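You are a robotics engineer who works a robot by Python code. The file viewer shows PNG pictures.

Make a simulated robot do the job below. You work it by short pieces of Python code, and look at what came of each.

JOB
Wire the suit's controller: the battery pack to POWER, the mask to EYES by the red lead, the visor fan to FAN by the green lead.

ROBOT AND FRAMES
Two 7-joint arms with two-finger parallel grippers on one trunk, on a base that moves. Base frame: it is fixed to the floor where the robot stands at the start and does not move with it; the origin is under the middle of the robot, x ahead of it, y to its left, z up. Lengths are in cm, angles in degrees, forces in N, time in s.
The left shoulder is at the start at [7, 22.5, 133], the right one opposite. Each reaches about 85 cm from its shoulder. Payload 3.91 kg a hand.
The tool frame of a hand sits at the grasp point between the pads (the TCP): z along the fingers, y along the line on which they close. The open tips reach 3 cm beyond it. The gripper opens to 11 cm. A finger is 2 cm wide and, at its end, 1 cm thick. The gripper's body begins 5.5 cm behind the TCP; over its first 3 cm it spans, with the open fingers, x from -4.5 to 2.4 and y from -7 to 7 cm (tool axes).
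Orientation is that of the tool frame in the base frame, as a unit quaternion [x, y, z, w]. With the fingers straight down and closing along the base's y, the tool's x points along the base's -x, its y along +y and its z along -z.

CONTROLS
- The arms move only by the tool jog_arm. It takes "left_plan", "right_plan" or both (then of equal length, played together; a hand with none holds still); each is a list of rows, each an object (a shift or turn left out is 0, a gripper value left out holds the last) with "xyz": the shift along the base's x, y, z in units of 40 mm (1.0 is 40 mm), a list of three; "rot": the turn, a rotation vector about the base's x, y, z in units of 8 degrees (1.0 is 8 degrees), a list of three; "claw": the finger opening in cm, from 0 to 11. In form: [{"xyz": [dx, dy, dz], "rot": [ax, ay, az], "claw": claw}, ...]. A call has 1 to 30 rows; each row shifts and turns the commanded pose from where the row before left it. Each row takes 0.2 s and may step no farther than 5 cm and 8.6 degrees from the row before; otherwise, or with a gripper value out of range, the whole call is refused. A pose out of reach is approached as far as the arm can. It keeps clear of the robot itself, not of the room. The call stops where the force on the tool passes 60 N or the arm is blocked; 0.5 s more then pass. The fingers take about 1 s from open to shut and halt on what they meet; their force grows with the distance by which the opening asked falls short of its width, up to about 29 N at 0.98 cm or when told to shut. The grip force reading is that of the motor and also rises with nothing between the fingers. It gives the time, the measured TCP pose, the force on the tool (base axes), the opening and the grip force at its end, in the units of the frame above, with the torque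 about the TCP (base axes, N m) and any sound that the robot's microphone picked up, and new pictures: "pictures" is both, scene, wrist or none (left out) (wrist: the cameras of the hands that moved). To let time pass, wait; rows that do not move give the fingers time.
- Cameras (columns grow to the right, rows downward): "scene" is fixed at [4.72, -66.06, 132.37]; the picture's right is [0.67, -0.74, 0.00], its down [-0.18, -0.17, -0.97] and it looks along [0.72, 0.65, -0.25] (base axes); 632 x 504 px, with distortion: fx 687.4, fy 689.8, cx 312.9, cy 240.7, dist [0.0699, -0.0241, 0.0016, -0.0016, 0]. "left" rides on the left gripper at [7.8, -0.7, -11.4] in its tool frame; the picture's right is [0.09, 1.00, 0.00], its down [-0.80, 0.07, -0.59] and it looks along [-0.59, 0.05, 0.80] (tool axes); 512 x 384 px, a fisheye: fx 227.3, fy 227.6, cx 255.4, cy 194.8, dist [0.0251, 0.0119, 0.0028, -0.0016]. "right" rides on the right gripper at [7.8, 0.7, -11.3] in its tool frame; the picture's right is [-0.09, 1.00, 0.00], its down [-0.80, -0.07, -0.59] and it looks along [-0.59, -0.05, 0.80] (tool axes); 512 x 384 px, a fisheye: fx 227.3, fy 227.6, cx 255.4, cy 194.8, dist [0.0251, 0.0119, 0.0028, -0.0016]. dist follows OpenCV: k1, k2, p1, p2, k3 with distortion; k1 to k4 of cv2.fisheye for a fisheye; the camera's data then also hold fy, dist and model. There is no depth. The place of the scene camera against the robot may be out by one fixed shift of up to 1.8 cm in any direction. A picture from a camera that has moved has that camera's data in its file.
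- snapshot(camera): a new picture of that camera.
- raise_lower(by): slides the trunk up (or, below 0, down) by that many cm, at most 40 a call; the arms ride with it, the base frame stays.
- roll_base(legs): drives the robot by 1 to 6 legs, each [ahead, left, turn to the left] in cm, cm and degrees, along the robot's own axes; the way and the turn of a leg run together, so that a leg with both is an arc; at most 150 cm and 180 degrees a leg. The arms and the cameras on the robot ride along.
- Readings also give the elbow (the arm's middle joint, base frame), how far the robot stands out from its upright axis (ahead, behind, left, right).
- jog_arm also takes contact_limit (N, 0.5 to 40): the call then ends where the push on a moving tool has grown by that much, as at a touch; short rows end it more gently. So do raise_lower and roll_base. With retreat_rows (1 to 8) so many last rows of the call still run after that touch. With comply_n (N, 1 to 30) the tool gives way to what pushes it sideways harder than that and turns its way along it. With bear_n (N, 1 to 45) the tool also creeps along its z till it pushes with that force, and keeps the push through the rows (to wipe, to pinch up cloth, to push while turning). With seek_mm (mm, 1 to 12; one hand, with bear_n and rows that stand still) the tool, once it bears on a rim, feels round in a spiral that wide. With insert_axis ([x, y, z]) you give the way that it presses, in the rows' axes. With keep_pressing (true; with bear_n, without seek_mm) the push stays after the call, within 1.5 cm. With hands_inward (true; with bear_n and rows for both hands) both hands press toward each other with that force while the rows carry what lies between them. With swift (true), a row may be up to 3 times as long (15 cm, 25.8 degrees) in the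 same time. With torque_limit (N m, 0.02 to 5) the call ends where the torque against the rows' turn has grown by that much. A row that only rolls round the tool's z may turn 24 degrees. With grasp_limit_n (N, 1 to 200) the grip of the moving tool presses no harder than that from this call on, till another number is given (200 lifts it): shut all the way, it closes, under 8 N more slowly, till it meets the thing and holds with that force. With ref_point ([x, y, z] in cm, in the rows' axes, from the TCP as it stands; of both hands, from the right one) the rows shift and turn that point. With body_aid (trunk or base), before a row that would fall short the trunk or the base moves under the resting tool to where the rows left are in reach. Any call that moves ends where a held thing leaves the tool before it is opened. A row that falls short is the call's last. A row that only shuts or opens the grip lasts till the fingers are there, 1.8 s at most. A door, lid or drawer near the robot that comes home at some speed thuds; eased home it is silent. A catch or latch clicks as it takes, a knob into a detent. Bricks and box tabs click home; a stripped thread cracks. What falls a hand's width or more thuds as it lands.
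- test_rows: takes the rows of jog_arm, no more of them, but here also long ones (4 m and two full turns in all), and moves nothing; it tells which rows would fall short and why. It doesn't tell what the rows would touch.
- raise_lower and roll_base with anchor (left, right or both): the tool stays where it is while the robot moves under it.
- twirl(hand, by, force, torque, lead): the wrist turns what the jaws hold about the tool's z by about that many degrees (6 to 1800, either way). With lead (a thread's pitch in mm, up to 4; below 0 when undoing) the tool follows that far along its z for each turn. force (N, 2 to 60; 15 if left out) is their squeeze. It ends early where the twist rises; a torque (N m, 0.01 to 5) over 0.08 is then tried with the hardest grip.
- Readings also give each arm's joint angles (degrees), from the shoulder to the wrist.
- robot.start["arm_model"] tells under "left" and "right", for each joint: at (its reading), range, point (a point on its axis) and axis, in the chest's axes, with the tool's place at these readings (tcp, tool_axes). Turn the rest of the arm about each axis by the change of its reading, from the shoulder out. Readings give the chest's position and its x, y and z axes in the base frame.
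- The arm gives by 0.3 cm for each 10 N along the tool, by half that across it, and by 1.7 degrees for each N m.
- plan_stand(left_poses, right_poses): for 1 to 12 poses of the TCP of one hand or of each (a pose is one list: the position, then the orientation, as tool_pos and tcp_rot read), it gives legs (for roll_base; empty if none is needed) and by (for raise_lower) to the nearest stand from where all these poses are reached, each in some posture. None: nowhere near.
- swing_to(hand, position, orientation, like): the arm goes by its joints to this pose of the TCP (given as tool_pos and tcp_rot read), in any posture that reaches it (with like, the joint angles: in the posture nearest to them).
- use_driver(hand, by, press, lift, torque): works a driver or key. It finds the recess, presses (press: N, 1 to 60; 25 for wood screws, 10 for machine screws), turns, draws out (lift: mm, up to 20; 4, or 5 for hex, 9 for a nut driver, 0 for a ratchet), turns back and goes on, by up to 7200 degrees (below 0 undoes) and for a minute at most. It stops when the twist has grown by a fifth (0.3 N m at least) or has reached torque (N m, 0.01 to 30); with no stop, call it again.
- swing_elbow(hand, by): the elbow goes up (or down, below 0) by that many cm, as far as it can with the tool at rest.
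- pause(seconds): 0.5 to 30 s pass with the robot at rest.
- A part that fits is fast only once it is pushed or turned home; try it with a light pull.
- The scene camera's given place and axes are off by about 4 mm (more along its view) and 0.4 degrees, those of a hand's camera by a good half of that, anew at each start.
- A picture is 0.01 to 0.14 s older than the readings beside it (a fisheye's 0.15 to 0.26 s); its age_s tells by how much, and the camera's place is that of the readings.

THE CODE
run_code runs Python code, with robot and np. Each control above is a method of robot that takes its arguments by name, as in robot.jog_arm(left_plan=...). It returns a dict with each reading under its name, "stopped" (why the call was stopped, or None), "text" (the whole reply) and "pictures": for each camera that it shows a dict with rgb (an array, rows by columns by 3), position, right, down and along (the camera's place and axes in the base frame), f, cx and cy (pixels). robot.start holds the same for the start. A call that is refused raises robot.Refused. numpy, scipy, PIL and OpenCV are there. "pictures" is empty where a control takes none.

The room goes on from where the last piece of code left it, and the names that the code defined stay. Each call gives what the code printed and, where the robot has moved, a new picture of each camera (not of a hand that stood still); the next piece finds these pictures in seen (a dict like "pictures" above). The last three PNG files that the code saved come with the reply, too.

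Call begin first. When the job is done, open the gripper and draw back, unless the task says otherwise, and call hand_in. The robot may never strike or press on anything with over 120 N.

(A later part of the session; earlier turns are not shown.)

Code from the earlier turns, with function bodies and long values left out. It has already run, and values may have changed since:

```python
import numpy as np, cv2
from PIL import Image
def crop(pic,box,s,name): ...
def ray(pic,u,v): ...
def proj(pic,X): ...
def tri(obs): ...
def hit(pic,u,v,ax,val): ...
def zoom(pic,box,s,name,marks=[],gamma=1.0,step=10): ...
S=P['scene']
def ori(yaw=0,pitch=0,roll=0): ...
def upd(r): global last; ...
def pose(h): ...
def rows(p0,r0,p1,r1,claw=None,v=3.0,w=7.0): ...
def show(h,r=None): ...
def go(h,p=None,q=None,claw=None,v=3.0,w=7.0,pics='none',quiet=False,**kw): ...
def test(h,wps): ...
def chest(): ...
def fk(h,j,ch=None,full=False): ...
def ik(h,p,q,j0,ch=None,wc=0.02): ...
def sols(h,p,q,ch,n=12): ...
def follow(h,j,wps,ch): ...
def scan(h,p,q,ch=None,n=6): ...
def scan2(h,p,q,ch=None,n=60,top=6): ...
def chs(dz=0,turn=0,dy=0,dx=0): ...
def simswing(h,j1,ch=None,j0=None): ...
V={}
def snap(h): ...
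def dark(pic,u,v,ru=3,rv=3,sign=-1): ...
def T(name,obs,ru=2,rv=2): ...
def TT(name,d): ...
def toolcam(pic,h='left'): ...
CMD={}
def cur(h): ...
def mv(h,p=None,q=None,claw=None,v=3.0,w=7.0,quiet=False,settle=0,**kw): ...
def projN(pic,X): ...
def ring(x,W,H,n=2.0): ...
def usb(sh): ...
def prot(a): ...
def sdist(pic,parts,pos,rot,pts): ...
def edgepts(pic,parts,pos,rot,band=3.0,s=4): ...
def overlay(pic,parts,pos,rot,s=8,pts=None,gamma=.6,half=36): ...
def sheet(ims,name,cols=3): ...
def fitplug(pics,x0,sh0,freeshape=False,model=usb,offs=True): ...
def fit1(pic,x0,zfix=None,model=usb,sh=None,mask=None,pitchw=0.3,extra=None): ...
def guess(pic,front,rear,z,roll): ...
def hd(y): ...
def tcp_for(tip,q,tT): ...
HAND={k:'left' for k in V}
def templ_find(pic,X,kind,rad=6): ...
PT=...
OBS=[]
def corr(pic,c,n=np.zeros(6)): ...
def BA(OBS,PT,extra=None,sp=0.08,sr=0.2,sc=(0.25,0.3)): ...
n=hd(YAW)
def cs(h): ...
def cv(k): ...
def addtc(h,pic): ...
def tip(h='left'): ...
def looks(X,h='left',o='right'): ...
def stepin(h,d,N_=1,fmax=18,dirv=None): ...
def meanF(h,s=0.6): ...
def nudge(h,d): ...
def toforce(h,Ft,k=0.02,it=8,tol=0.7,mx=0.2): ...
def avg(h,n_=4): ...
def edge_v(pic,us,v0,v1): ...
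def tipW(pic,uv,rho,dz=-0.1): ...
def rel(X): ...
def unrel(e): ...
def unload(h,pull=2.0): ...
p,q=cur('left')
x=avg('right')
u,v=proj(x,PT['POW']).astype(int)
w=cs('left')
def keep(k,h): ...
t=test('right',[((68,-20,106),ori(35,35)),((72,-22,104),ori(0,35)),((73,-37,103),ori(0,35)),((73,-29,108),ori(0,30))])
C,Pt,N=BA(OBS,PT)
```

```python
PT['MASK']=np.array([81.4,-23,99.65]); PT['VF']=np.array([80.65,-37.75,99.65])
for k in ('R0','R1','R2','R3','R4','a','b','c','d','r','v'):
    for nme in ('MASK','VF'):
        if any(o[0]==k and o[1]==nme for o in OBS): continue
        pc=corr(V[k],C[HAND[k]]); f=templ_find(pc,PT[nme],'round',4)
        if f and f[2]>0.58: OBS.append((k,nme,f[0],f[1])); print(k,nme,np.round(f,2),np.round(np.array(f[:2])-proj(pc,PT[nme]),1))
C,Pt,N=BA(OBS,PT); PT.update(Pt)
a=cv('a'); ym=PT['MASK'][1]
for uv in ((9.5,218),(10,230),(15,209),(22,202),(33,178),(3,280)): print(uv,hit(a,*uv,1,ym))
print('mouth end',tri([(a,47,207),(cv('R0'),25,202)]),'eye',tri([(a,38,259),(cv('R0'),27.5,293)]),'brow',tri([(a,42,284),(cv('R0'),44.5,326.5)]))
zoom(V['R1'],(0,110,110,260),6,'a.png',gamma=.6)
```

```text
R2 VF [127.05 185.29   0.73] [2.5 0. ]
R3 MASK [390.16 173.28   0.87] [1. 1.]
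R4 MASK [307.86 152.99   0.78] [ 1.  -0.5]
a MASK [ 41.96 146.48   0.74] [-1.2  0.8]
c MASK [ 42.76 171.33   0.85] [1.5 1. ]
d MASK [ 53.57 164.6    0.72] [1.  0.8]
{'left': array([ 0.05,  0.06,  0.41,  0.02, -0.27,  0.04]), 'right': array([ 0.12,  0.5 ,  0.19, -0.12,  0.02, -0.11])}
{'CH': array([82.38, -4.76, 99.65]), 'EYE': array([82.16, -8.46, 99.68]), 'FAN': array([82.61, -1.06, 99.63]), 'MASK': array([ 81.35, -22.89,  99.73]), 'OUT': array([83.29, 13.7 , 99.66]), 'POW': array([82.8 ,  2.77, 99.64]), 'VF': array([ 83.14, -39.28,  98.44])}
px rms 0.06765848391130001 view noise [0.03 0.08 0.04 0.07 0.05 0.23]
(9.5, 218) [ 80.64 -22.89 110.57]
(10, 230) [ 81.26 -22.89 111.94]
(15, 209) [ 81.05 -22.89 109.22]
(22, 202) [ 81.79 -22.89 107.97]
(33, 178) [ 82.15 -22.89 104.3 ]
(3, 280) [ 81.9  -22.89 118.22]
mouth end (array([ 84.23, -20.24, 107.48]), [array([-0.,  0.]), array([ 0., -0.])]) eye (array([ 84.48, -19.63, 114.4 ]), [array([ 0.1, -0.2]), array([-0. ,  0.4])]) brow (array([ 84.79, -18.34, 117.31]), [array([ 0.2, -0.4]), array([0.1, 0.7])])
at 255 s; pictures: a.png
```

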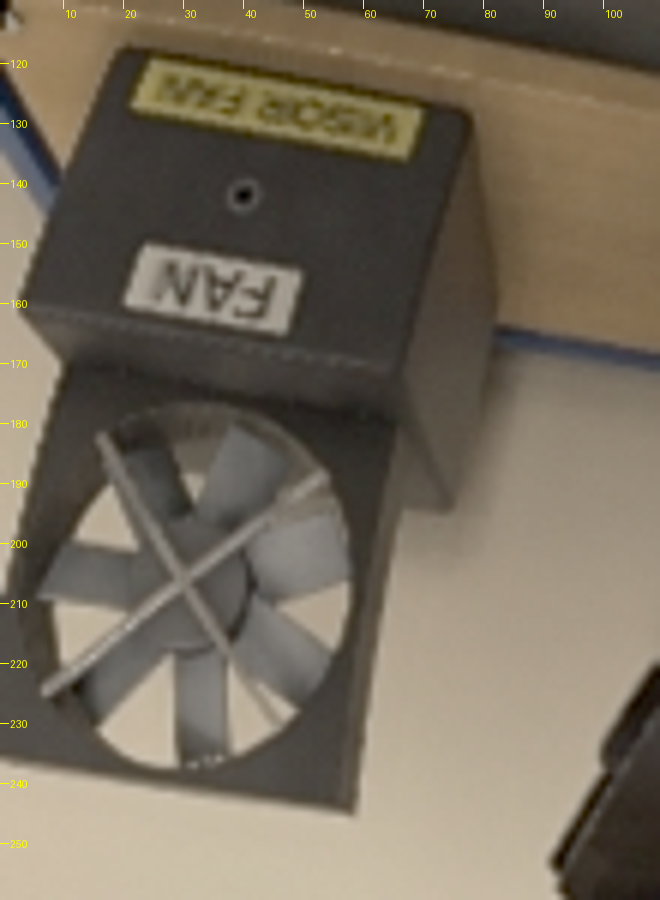

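```python
OBS=[o for o in OBS if not(o[1]=='VF' and o[0]=='R2')]
PT['VF']=hit(cv('R1'),40.05,142.1,2,99.68); print(PT['VF'],hit(cv('R3'),258,180,2,99.68))
mv('right',(64,-22,107),ori(0,15),v=2,claw=6)
for tg,q in (((65,-24,106),ori(-20,15)),((66,-24,106),ori(-50,12))):
    j1,e,m=ik('right',np.array(tg,float),q,np.array([20,10,-15,90,0,-95,50.])); print(j1,e,m); simswing('right',j1)
```

```text
[ 80.59 -38.02  99.68] [ 81.1  -37.23  99.68]
right t 257.3 pos [ 64.13 -21.8  106.97] yaw/pitch/roll [-0.16 15.17 -0.33] F [-0.1, 0.3, -0.3] T [0.02, -0.01, 0.02] w 5.96 gf 0.1 J [70.6, 50.3, -82.5, 100.1, -73.9, -24.8, 135.1] stop None
[ 10.11   9.13 -11.06 101.81  23.9  -97.77   7.49] 0.001721277672656906 17.232126142234222
  el [ 39. -44. 136.] w5 [ 59. -24. 133.] w6 [ 59. -22. 126.] tcp [ 64. -22. 107.]
  el [ 40. -42. 133.] w5 [ 59. -21. 132.] w6 [ 59. -17. 126.] tcp [ 68. -14. 109.]
  el [ 40. -40. 130.] w5 [ 58. -19. 132.] w6 [ 60. -13. 127.] tcp [ 72.  -9. 113.]
  el [ 39. -38. 126.] w5 [ 58. -17. 131.] w6 [ 60. -10. 128.] tcp [ 74.  -6. 117.]
  el [ 38. -36. 123.] w5 [ 57. -16. 130.] w6 [ 61. -10. 130.] tcp [ 76.  -8. 119.]
  el [ 36. -34. 120.] w5 [ 57. -17. 129.] w6 [ 61. -11. 130.] tcp [ 77. -11. 119.]
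  el [ 33. -32. 117.] w5 [ 56. -17. 127.] w6 [ 62. -13. 130.] tcp [ 75. -16. 116.]
  el [ 30. -29. 115.] w5 [ 55. -19. 125.] w6 [ 62. -18. 128.] tcp [ 71. -21. 112.]
  el [ 27. -27. 114.] w5 [ 54. -21. 121.] w6 [ 60. -22. 124.] tcp [ 65. -24. 106.]
[  16.     10.88  -13.57   95.54   14.85 -103.52   46.96] 0.0021119717092321394 11.482725782793096
  el [ 39. -44. 136.] w5 [ 59. -24. 133.] w6 [ 59. -22. 126.] tcp [ 64. -22. 107.]
  el [ 40. -43. 133.] w5 [ 59. -21. 132.] w6 [ 60. -17. 126.] tcp [ 69. -15. 110.]
  el [ 40. -41. 130.] w5 [ 59. -19. 132.] w6 [ 60. -14. 127.] tcp [ 73. -11. 113.]
  el [ 40. -39. 127.] w5 [ 59. -18. 131.] w6 [ 61. -11. 128.] tcp [ 76.  -9. 116.]
  el [ 39. -37. 124.] w5 [ 59. -17. 131.] w6 [ 62. -11. 129.] tcp [ 77. -10. 118.]
  el [ 37. -34. 121.] w5 [ 59. -17. 129.] w6 [ 63. -11. 130.] tcp [ 78. -13. 118.]
  el [ 35. -32. 119.] w5 [ 58. -18. 127.] w6 [ 64. -13. 130.] tcp [ 76. -18. 116.]
  el [ 33. -30. 116.] w5 [ 58. -19. 125.] w6 [ 64. -17. 128.] tcp [ 72. -22. 111.]
  el [ 30. -28. 115.] w5 [ 56. -21. 122.] w6 [ 63. -21. 125.] tcp [ 66. -24. 106.]
at 257 s; pictures: scene, right
```

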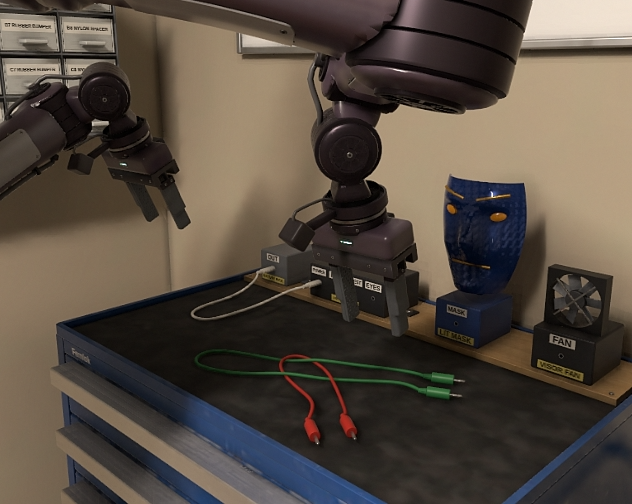

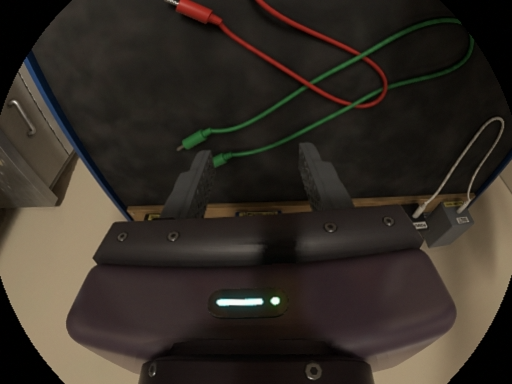

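```python
keep('R5','right')
mv('right',(63,-17,105),ori(0,12),v=2)
r=upd(robot.swing_elbow(hand='right',by=-20)); show('right',r); CMD['right']=None
for tg,q,j0 in (((62,-19,104),ori(-10,12),[20,10,-15,90,-50,-95,70.]),):
    j1,e,m=ik('right',np.array(tg,float),q,np.array(j0),wc=0.002); print(j1,e,m); simswing('right',j1)
```

```text
right t 258.4 pos [ 63.06 -16.94 104.95] yaw/pitch/roll [-0.13 11.93 -0.1 ] F [0.4, 0.3, 0.3] T [-0.01, 0.0, 0.03] w 5.96 gf 0.0 J [70.9, 42.2, -85.3, 97.5, -75.9, -24.8, 141.4] stop None
right t 259.5 pos [ 63.08 -16.91 104.92] yaw/pitch/roll [-0.   11.93  0.  ] F [-0.1, 0.4, -0.3] T [0.02, -0.03, 0.01] w 5.96 gf 0.1 J [58.0, 40.2, -67.6, 95.6, -83.9, -33.1, 137.1] stop None
[  4.5    0.58  -3.93 105.12 -14.32 -98.17  28.08] 0.0006270608796015206 16.827140277964602
  el [ 41. -40. 130.] w5 [ 60. -20. 131.] w6 [ 59. -17. 124.] tcp [ 63. -17. 105.]
  el [ 40. -38. 127.] w5 [ 59. -17. 130.] w6 [ 58. -13. 124.] tcp [ 65. -11. 107.]
  el [ 39. -36. 124.] w5 [ 59. -16. 130.] w6 [ 58. -10. 125.] tcp [ 67.  -6. 109.]
  el [ 38. -34. 121.] w5 [ 58. -15. 129.] w6 [ 58.  -8. 126.] tcp [ 69.  -4. 111.]
  el [ 36. -32. 119.] w5 [ 57. -15. 128.] w6 [ 58.  -8. 127.] tcp [ 71.  -5. 113.]
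  el [ 33. -30. 116.] w5 [ 56. -16. 127.] w6 [ 59.  -9. 127.] tcp [ 71.  -7. 113.]
  el [ 31. -27. 115.] w5 [ 55. -17. 125.] w6 [ 59. -11. 127.] tcp [ 70. -11. 111.]
  el [ 27. -25. 113.] w5 [ 54. -19. 123.] w6 [ 59. -14. 125.] tcp [ 67. -15. 108.]
  el [ 24. -23. 113.] w5 [ 51. -21. 120.] w6 [ 58. -18. 123.] tcp [ 62. -19. 104.]
at 259 s; pictures: scene, right
```

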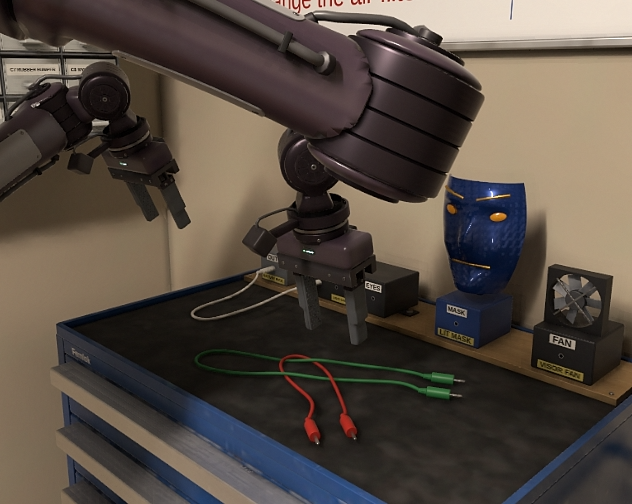

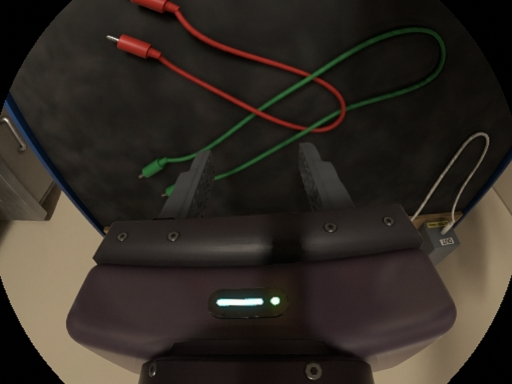

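```python
keep('R6','right')
r=upd(robot.swing_to(hand='right',position=[62,-19,105],orientation=list(ori(-10,12).as_quat()),like=list(map(float,j1)))); show('right',r); CMD['right']=None
t=test('right',[((69,-26,104),ori(-60,12)),((71,-26,99),ori(-60,12))])
t2=test('right',[((56,-22,104),ori(-70,8)),((54,-23,102),ori(-120,5)),((54,-24,99),ori(-120,5))])
if 'every row' in t['text']:
    mv('right',(70,-27,103),ori(-60,12),v=2,settle=2); keep('R7','right')
    zoom(V['R7'],(170,60,350,190),7,'a.png',gamma=.7)
zoom(V['R6'],(90,0,200,75),10,'b.png',gamma=.7)
zoom(V['R3'],(330,20,440,105),10,'c.png',gamma=.7)
```

```text
right t 262.9 pos [ 61.89 -19.09 105.04] yaw/pitch/roll [-9.92 12.21  0.02] F [0.2, 0.3, -0.4] T [0.02, 0.01, -0.01] w 5.96 gf 0.0 J [4.4, 0.1, -3.5, 107.5, -14.3, -100.2, 27.4] stop None
4 every row is in reach
7 every row is in reach
right t 265.2 pos [ 70.18 -26.93 102.86] yaw/pitch/roll [-60.19  11.93   0.02] F [0.6, -0.4, -0.3] T [0.01, -0.03, 0.01] w 5.96 gf 0.0 J [21.7, 9.3, -8.7, 82.8, 6.3, -98.2, 59.4] stop None
at 265 s; pictures: scene, right, a.png, b.png, c.png
```

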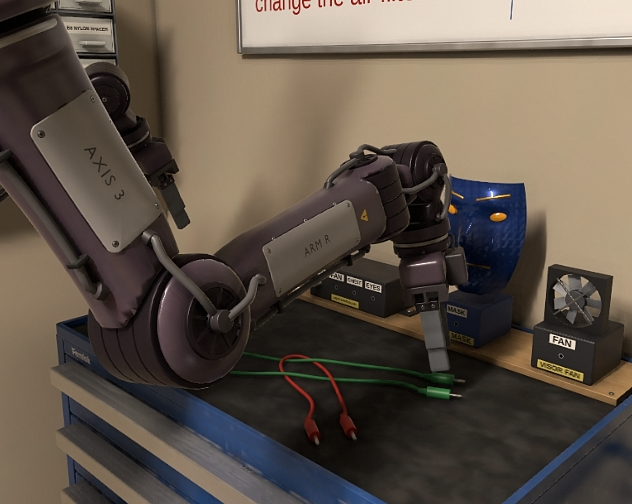

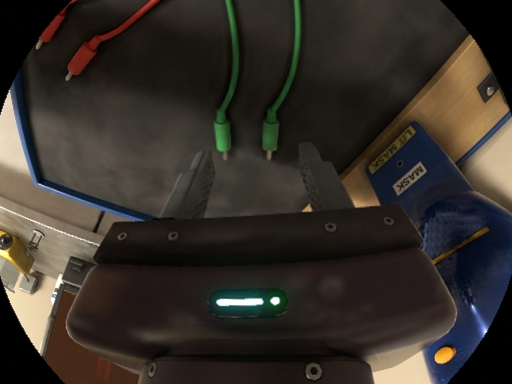

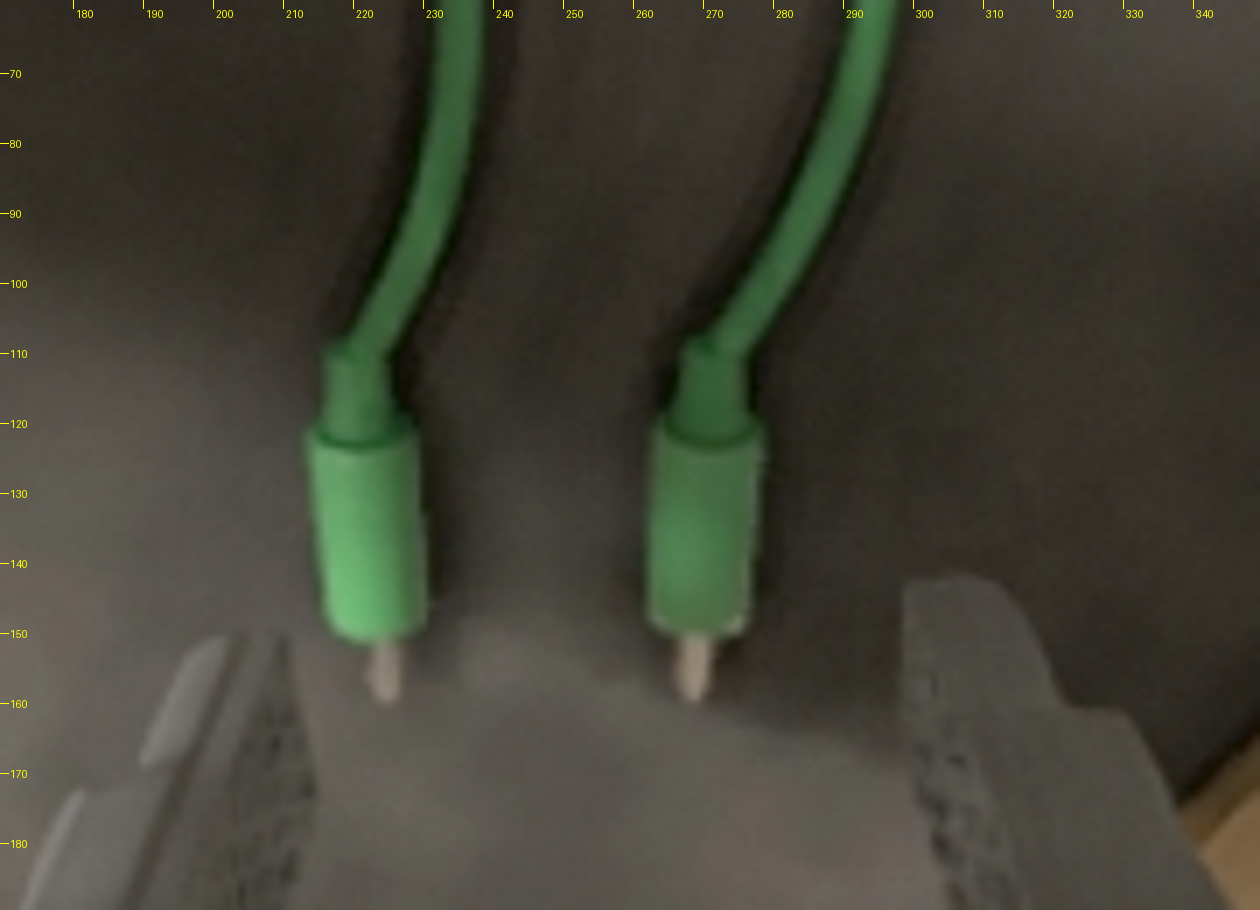

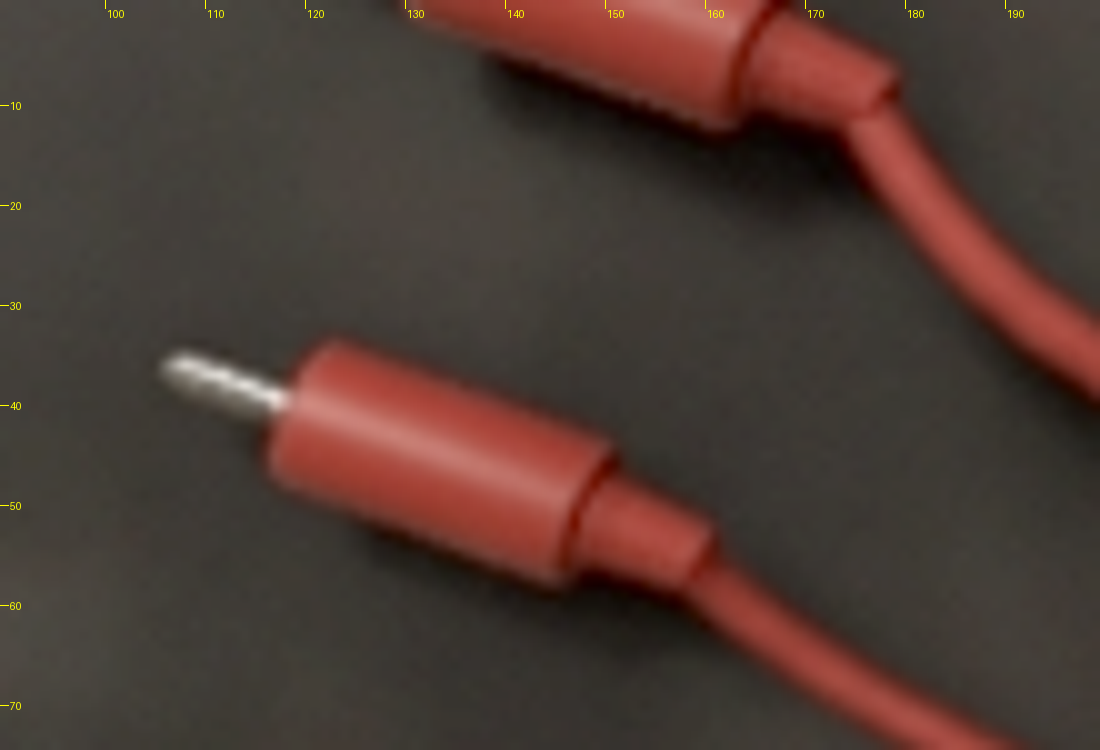

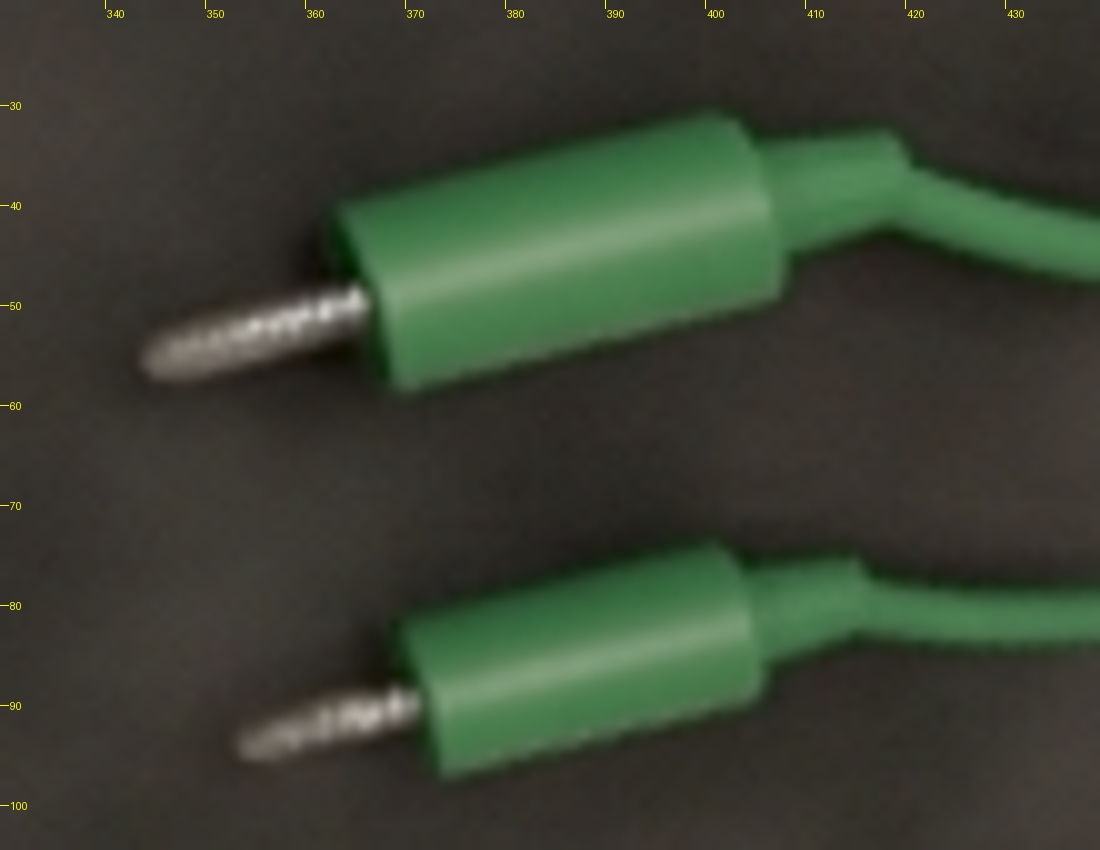

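```python
def edgepts(pic,parts,pos,rot,band=3.0,s=4):
    uv=projN(pic,rot.apply(np.vstack(parts))+pos); lo=np.maximum(uv.min(0).astype(int)-8,0); hi=uv.max(0).astype(int)+9
    a=np.asarray(pic['rgb']).astype(np.float32)[lo[1]:hi[1],lo[0]:hi[0]]
    g=a.max(2)+0.7*(a.max(2)-a.min(2))
    g=cv2.GaussianBlur(cv2.resize(g,None,fx=s,fy=s,interpolation=cv2.INTER_CUBIC),(0,0),1.5)
    e=cv2.Canny(np.clip(g*255/g.max(),0,255).astype(np.uint8),20,40,L2gradient=True)
    yy,xx=np.nonzero(e); pts=np.c_[(xx+.5)/s-.5+lo[0],(yy+.5)/s-.5+lo[1]]
    d=sdist(pic,parts,pos,rot,pts); return pts[np.abs(d)<band][::2]
def jack(sh):
    Lb,D,Lp,dp,Lr,d1,d2=sh
    return [np.r_[ring(0,D,D),ring(-Lb,D,D)],np.r_[ring(-0.1,dp,dp),ring(Lp-0.2,dp,dp),ring(Lp,dp*.45,dp*.45)],np.r_[ring(-Lb,d1,d1),ring(-Lb-Lr,d2,d2)]]
g1f,_=tri([(cv('R7'),269,146.5),(cv('R3'),372,89.5)]); g1r,_=tri([(cv('R7'),271,119.5),(cv('R3'),402.5,81.5)])
g2f,_=tri([(cv('R7'),223.5,147.5),(cv('R3'),366,49.5)]); g2r,_=tri([(cv('R7'),221,120),(cv('R3'),403.5,40.5)])
print(g1f,g1r,g2f,g2r)
JS=np.array([2.6,1.3,1.4,0.35,1.1,0.8,0.6])
d=g2f-g2r
xg2,JS,ims=fitplug([cv(k) for k in ('R7','R3','R1')],np.r_[g2f,np.degrees(np.arctan2(d[1],d[0])),0,0],JS,True,model=jack)
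d=g1f-g1r
xg1,_,ims2=fitplug([cv(k) for k in ('R7','R3','R1')],np.r_[g1f,np.degrees(np.arctan2(d[1],d[0])),0,0],JS,False,model=jack)
sheet(ims+ims2,'a.png')
f=templ_find(cv('R3'),np.array([80.6,-37.5,99.68]),'round',6); print(f); zoom(V['R3'],(215,150,305,220),10,'b.png',[f[:2]],gamma=.5)
```

```text
[ 72.02 -28.12  96.75] [ 71.04 -25.8   96.61] [ 68.5  -29.78  96.74] [ 67.48 -27.42  96.63]
pose [ 68.71 -29.41  96.24 -65.43   0.16   3.97] shape [2.48 1.22 1.71 0.2  1.25 0.76 0.49] offs [-3.77  5.63  0.73  0.67 -5.   -0.12] med 0.19246188560637734
pose [ 71.95 -27.37  96.31 -65.88   0.92   9.05] shape [2.48 1.21 1.71 0.2  1.25 0.76 0.49] offs [ -2.72  10.37  -5.81   3.78 -13.41  -0.02] med 0.1951031099350189
(np.float64(257.4293958417037), np.float64(179.02156407020925), 0.7354848980903625)
at 265 s; pictures: a.png, b.png
```

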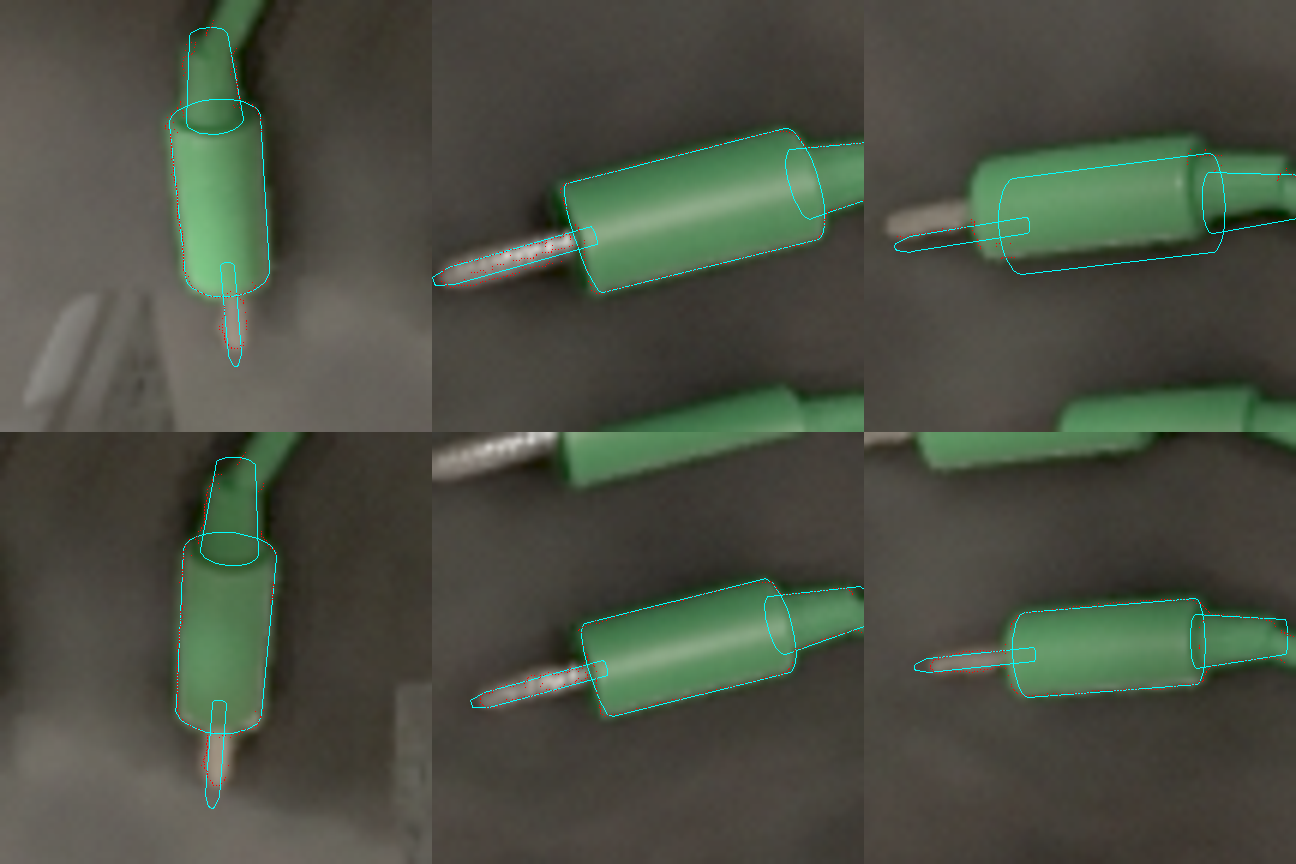

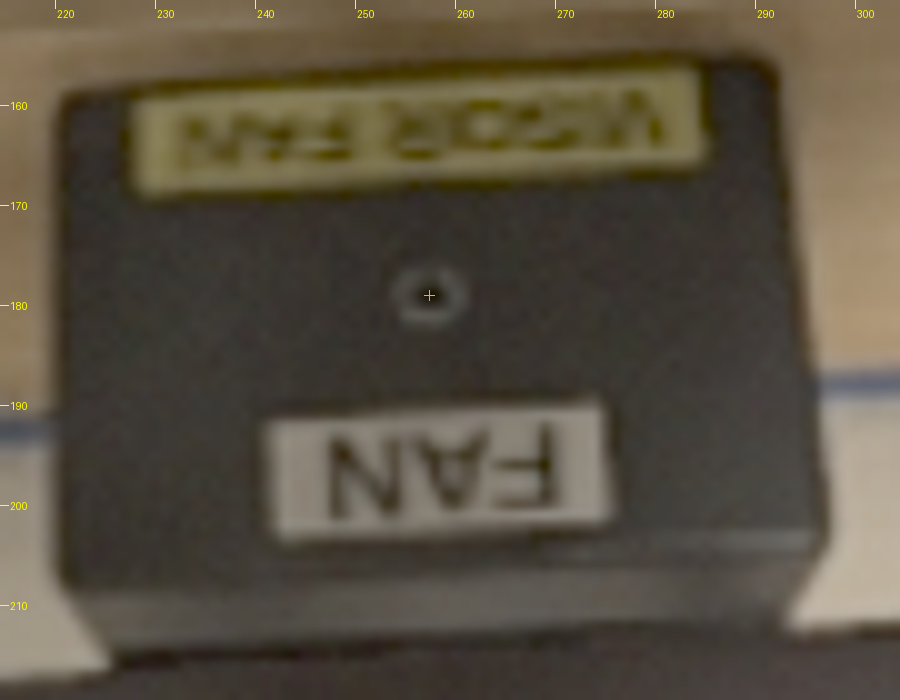

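```python
JS=np.array([2.5,1.25,1.42,0.35,1.1,0.78,0.58]); ZJ=96.62
def still(h):
    upd(robot.pause(seconds=0.5)); return cs(h)
def findjack(pic,front,rear,z=ZJ):
    x0=guess(pic,front,rear,z,0)
    return fit1(pic,x0,model=jack,sh=JS,extra=lambda x:[(x[2]-z)*30,x[4]*0.6,x[5]])
def grip_pose(front,yaw,pitch,back=2.2,zc=96.12,dy=0):
    q=ori(yaw,pitch); c=np.r_[front[:2],zc]-back*hd(yaw)+dy*hd(yaw+90); return c-q.apply([1,0,3]),q
w=still('right'); xg1,im=findjack(w,(269,146.5),(271,119.5)); xg2,im2=findjack(w,(223.5,147.5),(221,120)); sheet([im,im2],'b.png')
pG,qG=grip_pose(xg1,xg1[3],22); print(pG)
t=test('right',[(pG+[0,0,2.5],qG),(pG,qG),(pG+[0,0,4],qG),((72,-12,104),ori(-10,22)),((71,-3,99.5),ori(25,22))])
mv('right',pG+[0,0,2.5],qG,claw=2.8,v=1.5,settle=4)
r=mv('right',pG,qG,v=0.25,contact_limit=2.5,settle=2)
w=still('right'); zoom(w,(200,115,310,205),9,'a.png',gamma=.7)
```

```text
fit [ 72.15 -28.21  96.62 -65.4   -0.4   -0.02] med 0.14 252
fit [ 68.58 -29.83  96.6  -65.77  -1.4    0.03] med 0.17 262
[ 71.15 -26.03  99.28]
8 every row is in reach
right t 266.9 pos [ 71.33 -25.94 101.61] yaw/pitch/roll [-65.48  21.68  -0.04] F [0.0, 0.8, 0.0] T [-0.02, -0.01, 0.0] w 2.76 gf 0.1 J [24.9, 15.1, -23.5, 79.2, 11.6, -94.7, 71.2] stop None
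right t 269.5 pos [ 71.22 -25.95  99.18] yaw/pitch/roll [-65.48  21.68  -0.04] F [-0.6, 0.4, -0.2] T [0.01, 0.02, -0.01] w 2.76 gf 0.1 J [24.1, 14.4, -23.9, 76.3, 12.0, -91.3, 71.6] stop None
at 270 s; pictures: scene, right, b.png, a.png
```

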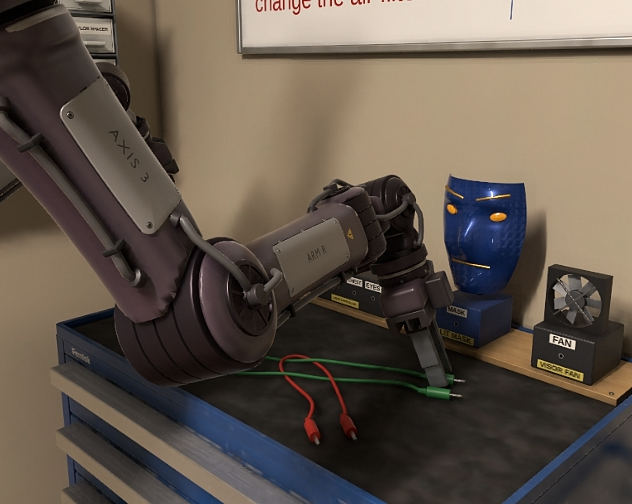

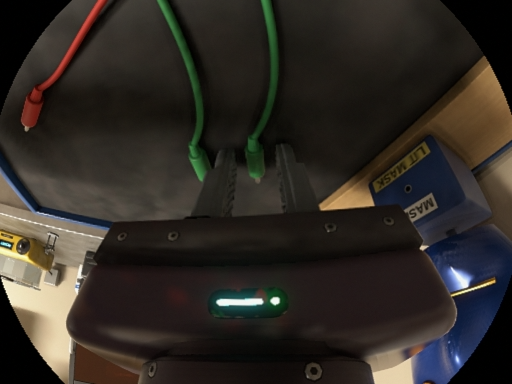

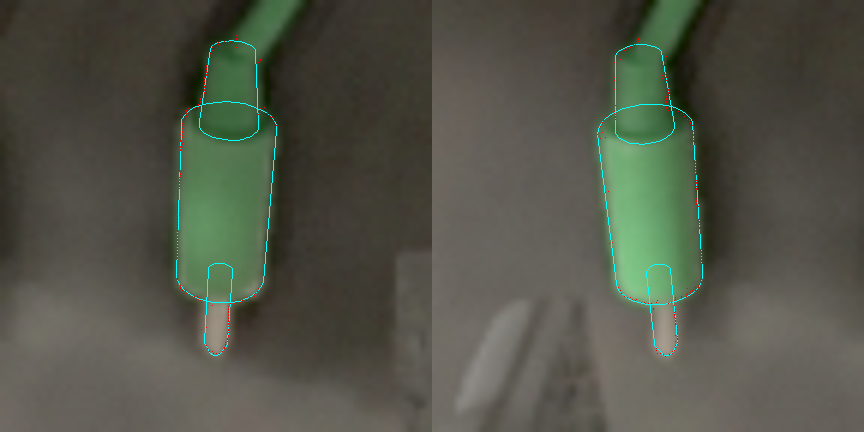

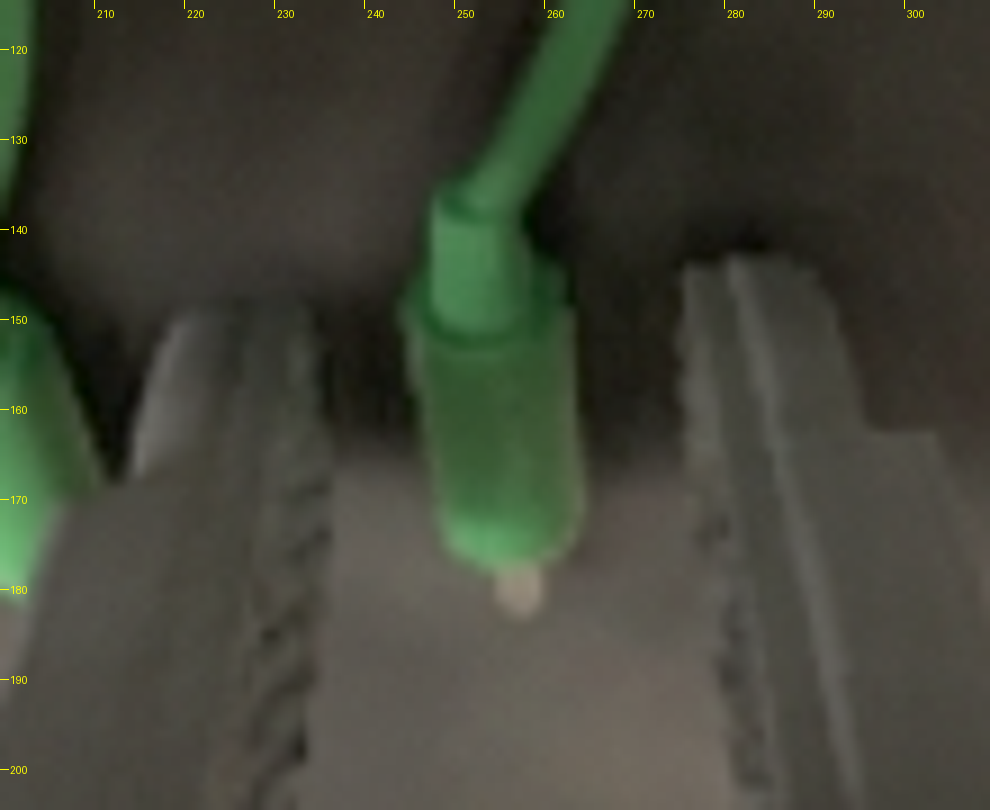

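```python
mv('right',claw=0,settle=3,grasp_limit_n=7)
mv('right',claw=0,settle=3,grasp_limit_n=200)
p,q=cur('right'); mv('right',p+[0,0,3.5],q,v=1)
mv('right',(74,-17,103),ori(-25,22),v=1,w=4)
mv('right',(74.5,-8,103),ori(10,22),v=1,w=4)
w=still('right'); l=cs('left')
```

```text
right t 272.4 pos [ 71.23 -25.92  99.17] yaw/pitch/roll [-65.53  21.87  -0.32] F [0.6, 0.1, -0.5] T [-0.03, -0.01, 0.02] w 1.12 gf 6.2 J [24.2, 14.5, -24.3, 76.3, 12.1, -91.3, 71.7] stop None
right t 273.4 pos [ 71.24 -25.94  99.16] yaw/pitch/roll [-65.54  21.77  -0.39] F [0.1, 0.1, 0.7] T [-0.02, 0.0, -0.02] w 1.04 gf 28.7 J [24.3, 14.5, -24.2, 76.1, 12.0, -91.4, 71.7] stop None
right t 274.8 pos [ 71.35 -26.04 102.72] yaw/pitch/roll [-65.53  21.87  -0.32] F [-0.1, 0.6, -0.5] T [0.0, 0.0, -0.02] w 1.04 gf 28.9 J [25.4, 15.4, -23.7, 80.6, 12.0, -96.5, 70.7] stop None
right t 277.5 pos [ 74.2  -16.84 102.87] yaw/pitch/roll [-25.03  21.7    0.1 ] F [-0.7, -1.1, 0.2] T [-0.03, 0.05, -0.01] w 1.04 gf 28.9 J [24.4, 7.8, -20.7, 81.1, -4.8, -85.5, 48.4] stop None
right t 280.0 pos [ 74.6   -8.08 102.76] yaw/pitch/roll [ 9.63 21.9   0.24] F [0.2, -0.8, 0.3] T [-0.02, 0.04, 0.01] w 1.04 gf 29.1 J [25.3, -0.4, -16.1, 77.4, -22.1, -78.9, 29.1] stop None
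at 281 s; pictures: scene, right
```

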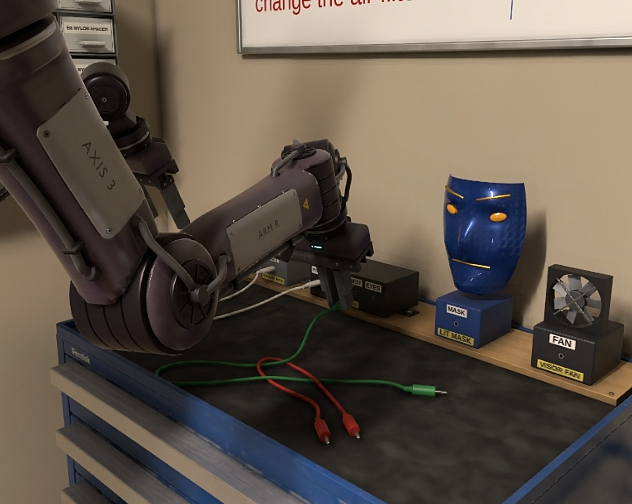

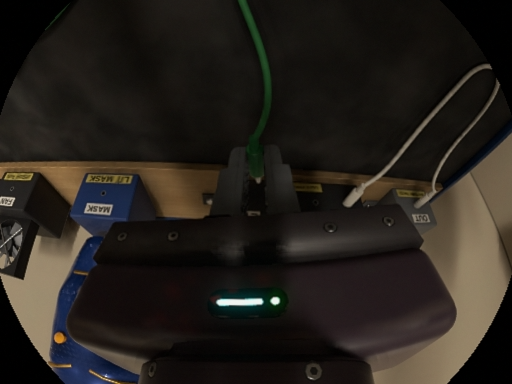

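```python
mv('right',(73,-2,101.5),ori(10,22),v=1,w=4)
r=mv('right',(73,-2,99.25),ori(10,22),v=0.25,contact_limit=2.5)
mv('right',claw=2.6,settle=4)
p,q=cur('right'); mv('right',p+[0,0,3],q,v=1)
mv('right',(62,-14,106),ori(-30,10),v=2,claw=8,settle=2)
w=still('right'); keep('R8','right'); zoom(w,(0,0,512,230),3,'a.png',gamma=.7,step=20)
```

```text
right t 282.5 pos [ 72.98  -1.79 101.46] yaw/pitch/roll [ 9.63 22.01  0.23] F [-0.4, -0.5, 0.2] T [0.02, -0.01, 0.04] w 1.04 gf 29.1 J [26.2, -1.9, -26.4, 74.6, -16.1, -77.2, 33.4] stop None
right t 285.3 pos [73.05 -1.9  99.22] yaw/pitch/roll [ 9.61 21.89  0.13] F [-0.5, -0.3, -0.2] T [0.02, -0.03, -0.01] w 1.04 gf 28.8 J [26.3, -1.4, -27.8, 71.4, -14.9, -73.7, 33.5] stop None
right t 287.1 pos [73.07 -1.89 99.23] yaw/pitch/roll [ 9.61 21.89  0.13] F [0.2, -0.2, 0.5] T [0.0, -0.01, -0.02] w 2.62 gf 0.1 J [26.4, -1.5, -27.7, 71.3, -14.9, -73.8, 33.4] stop None
right t 288.0 pos [ 73.25  -1.82 102.29] yaw/pitch/roll [ 9.63 21.9   0.24] F [0.8, -0.1, -0.3] T [-0.01, -0.04, 0.0] w 2.62 gf 0.1 J [26.4, -2.5, -25.6, 75.4, -16.3, -78.5, 33.0] stop None
right t 290.5 pos [ 62.25 -14.08 105.86] yaw/pitch/roll [-30.23   9.82   0.16] F [0.0, -0.4, 0.3] T [0.01, -0.04, -0.01] w 8.04 gf 0.2 J [10.1, 2.7, -16.1, 103.5, -5.8, -105.5, 51.6] stop None
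at 291 s; pictures: scene, right, a.png
```

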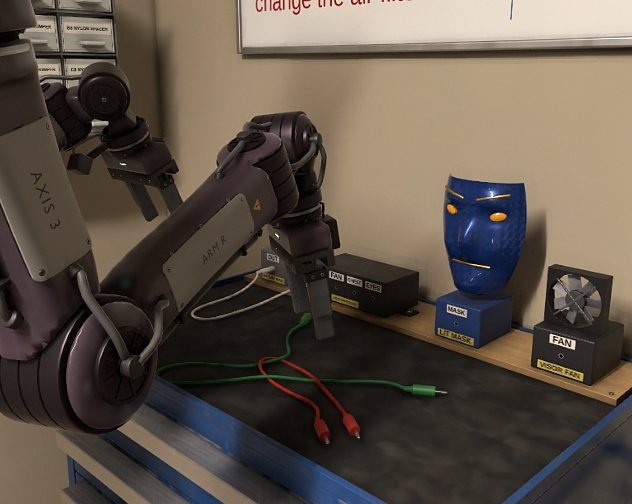

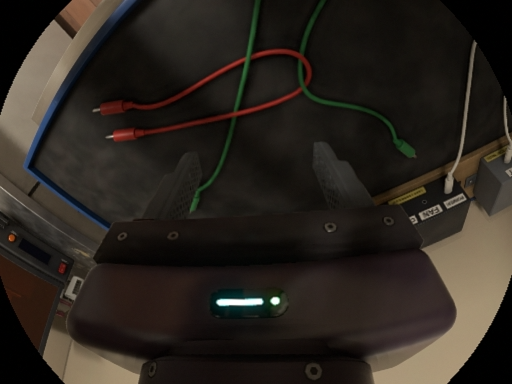

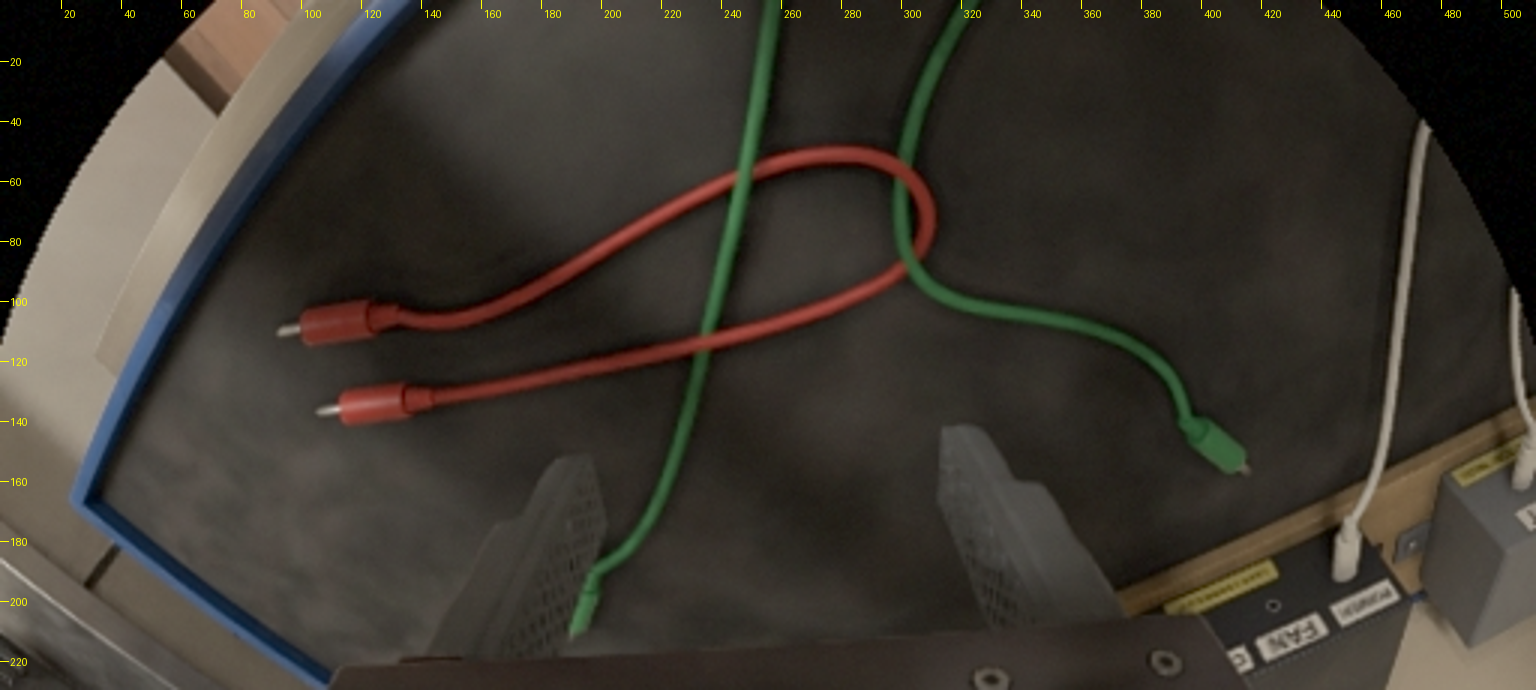

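```python
xr2,im=findjack(w,(114,135.5),(134.5,133)); xr1,im2=findjack(w,(101,109),(122.5,105.5)); sheet([im,im2],'b.png')
pG,qG=grip_pose(xr2,xr2[3],8,back=2.4); print(pG)
t=test('right',[((58,-22,104),ori(-70,8)),(pG+[0,0,2.5],qG),(pG,qG),(pG+[0,0,4],qG),((66,-26,104),ori(-60,8)),((74,-12,103),ori(-10,8)),((80.3,-8.4,102.3),ori(-3,8))])
if 'every row' in t['text']:
    mv('right',(58,-22,104),ori(-70,8),v=2); mv('right',pG+[0,0,2.5],qG,claw=2.8,v=1.5,settle=3)
    w=still('right'); zoom(w,(180,95,320,205),8,'a.png',[xr2[:3],xr1[:3]],gamma=.7)
```

```text
fit [  55.06  -26.94   96.58 -123.73   -0.68    0.01] med 0.32 196
fit [  52.19  -25.26   96.61 -125.13   -2.48    0.02] med 0.2 202
[ 56.08 -25.42  99.23]
13 every row is in reach
right t 292.7 pos [ 58.28 -21.85 103.97] yaw/pitch/roll [-70.23   7.85   0.2 ] F [0.4, -0.5, 1.3] T [0.01, 0.01, 0.01] w 8.04 gf 0.0 J [3.3, 10.0, -12.2, 108.6, 8.7, -108.5, 74.1] stop None
right t 295.6 pos [ 56.25 -25.41 101.64] yaw/pitch/roll [-123.96    7.69   -0.2 ] F [0.1, -0.7, -0.1] T [0.05, -0.02, -0.02] w 2.8 gf 0.1 J [3.5, 15.0, -13.8, 104.6, 27.9, -112.5, 110.3] stop None
at 296 s; pictures: scene, right, b.png, a.png
```

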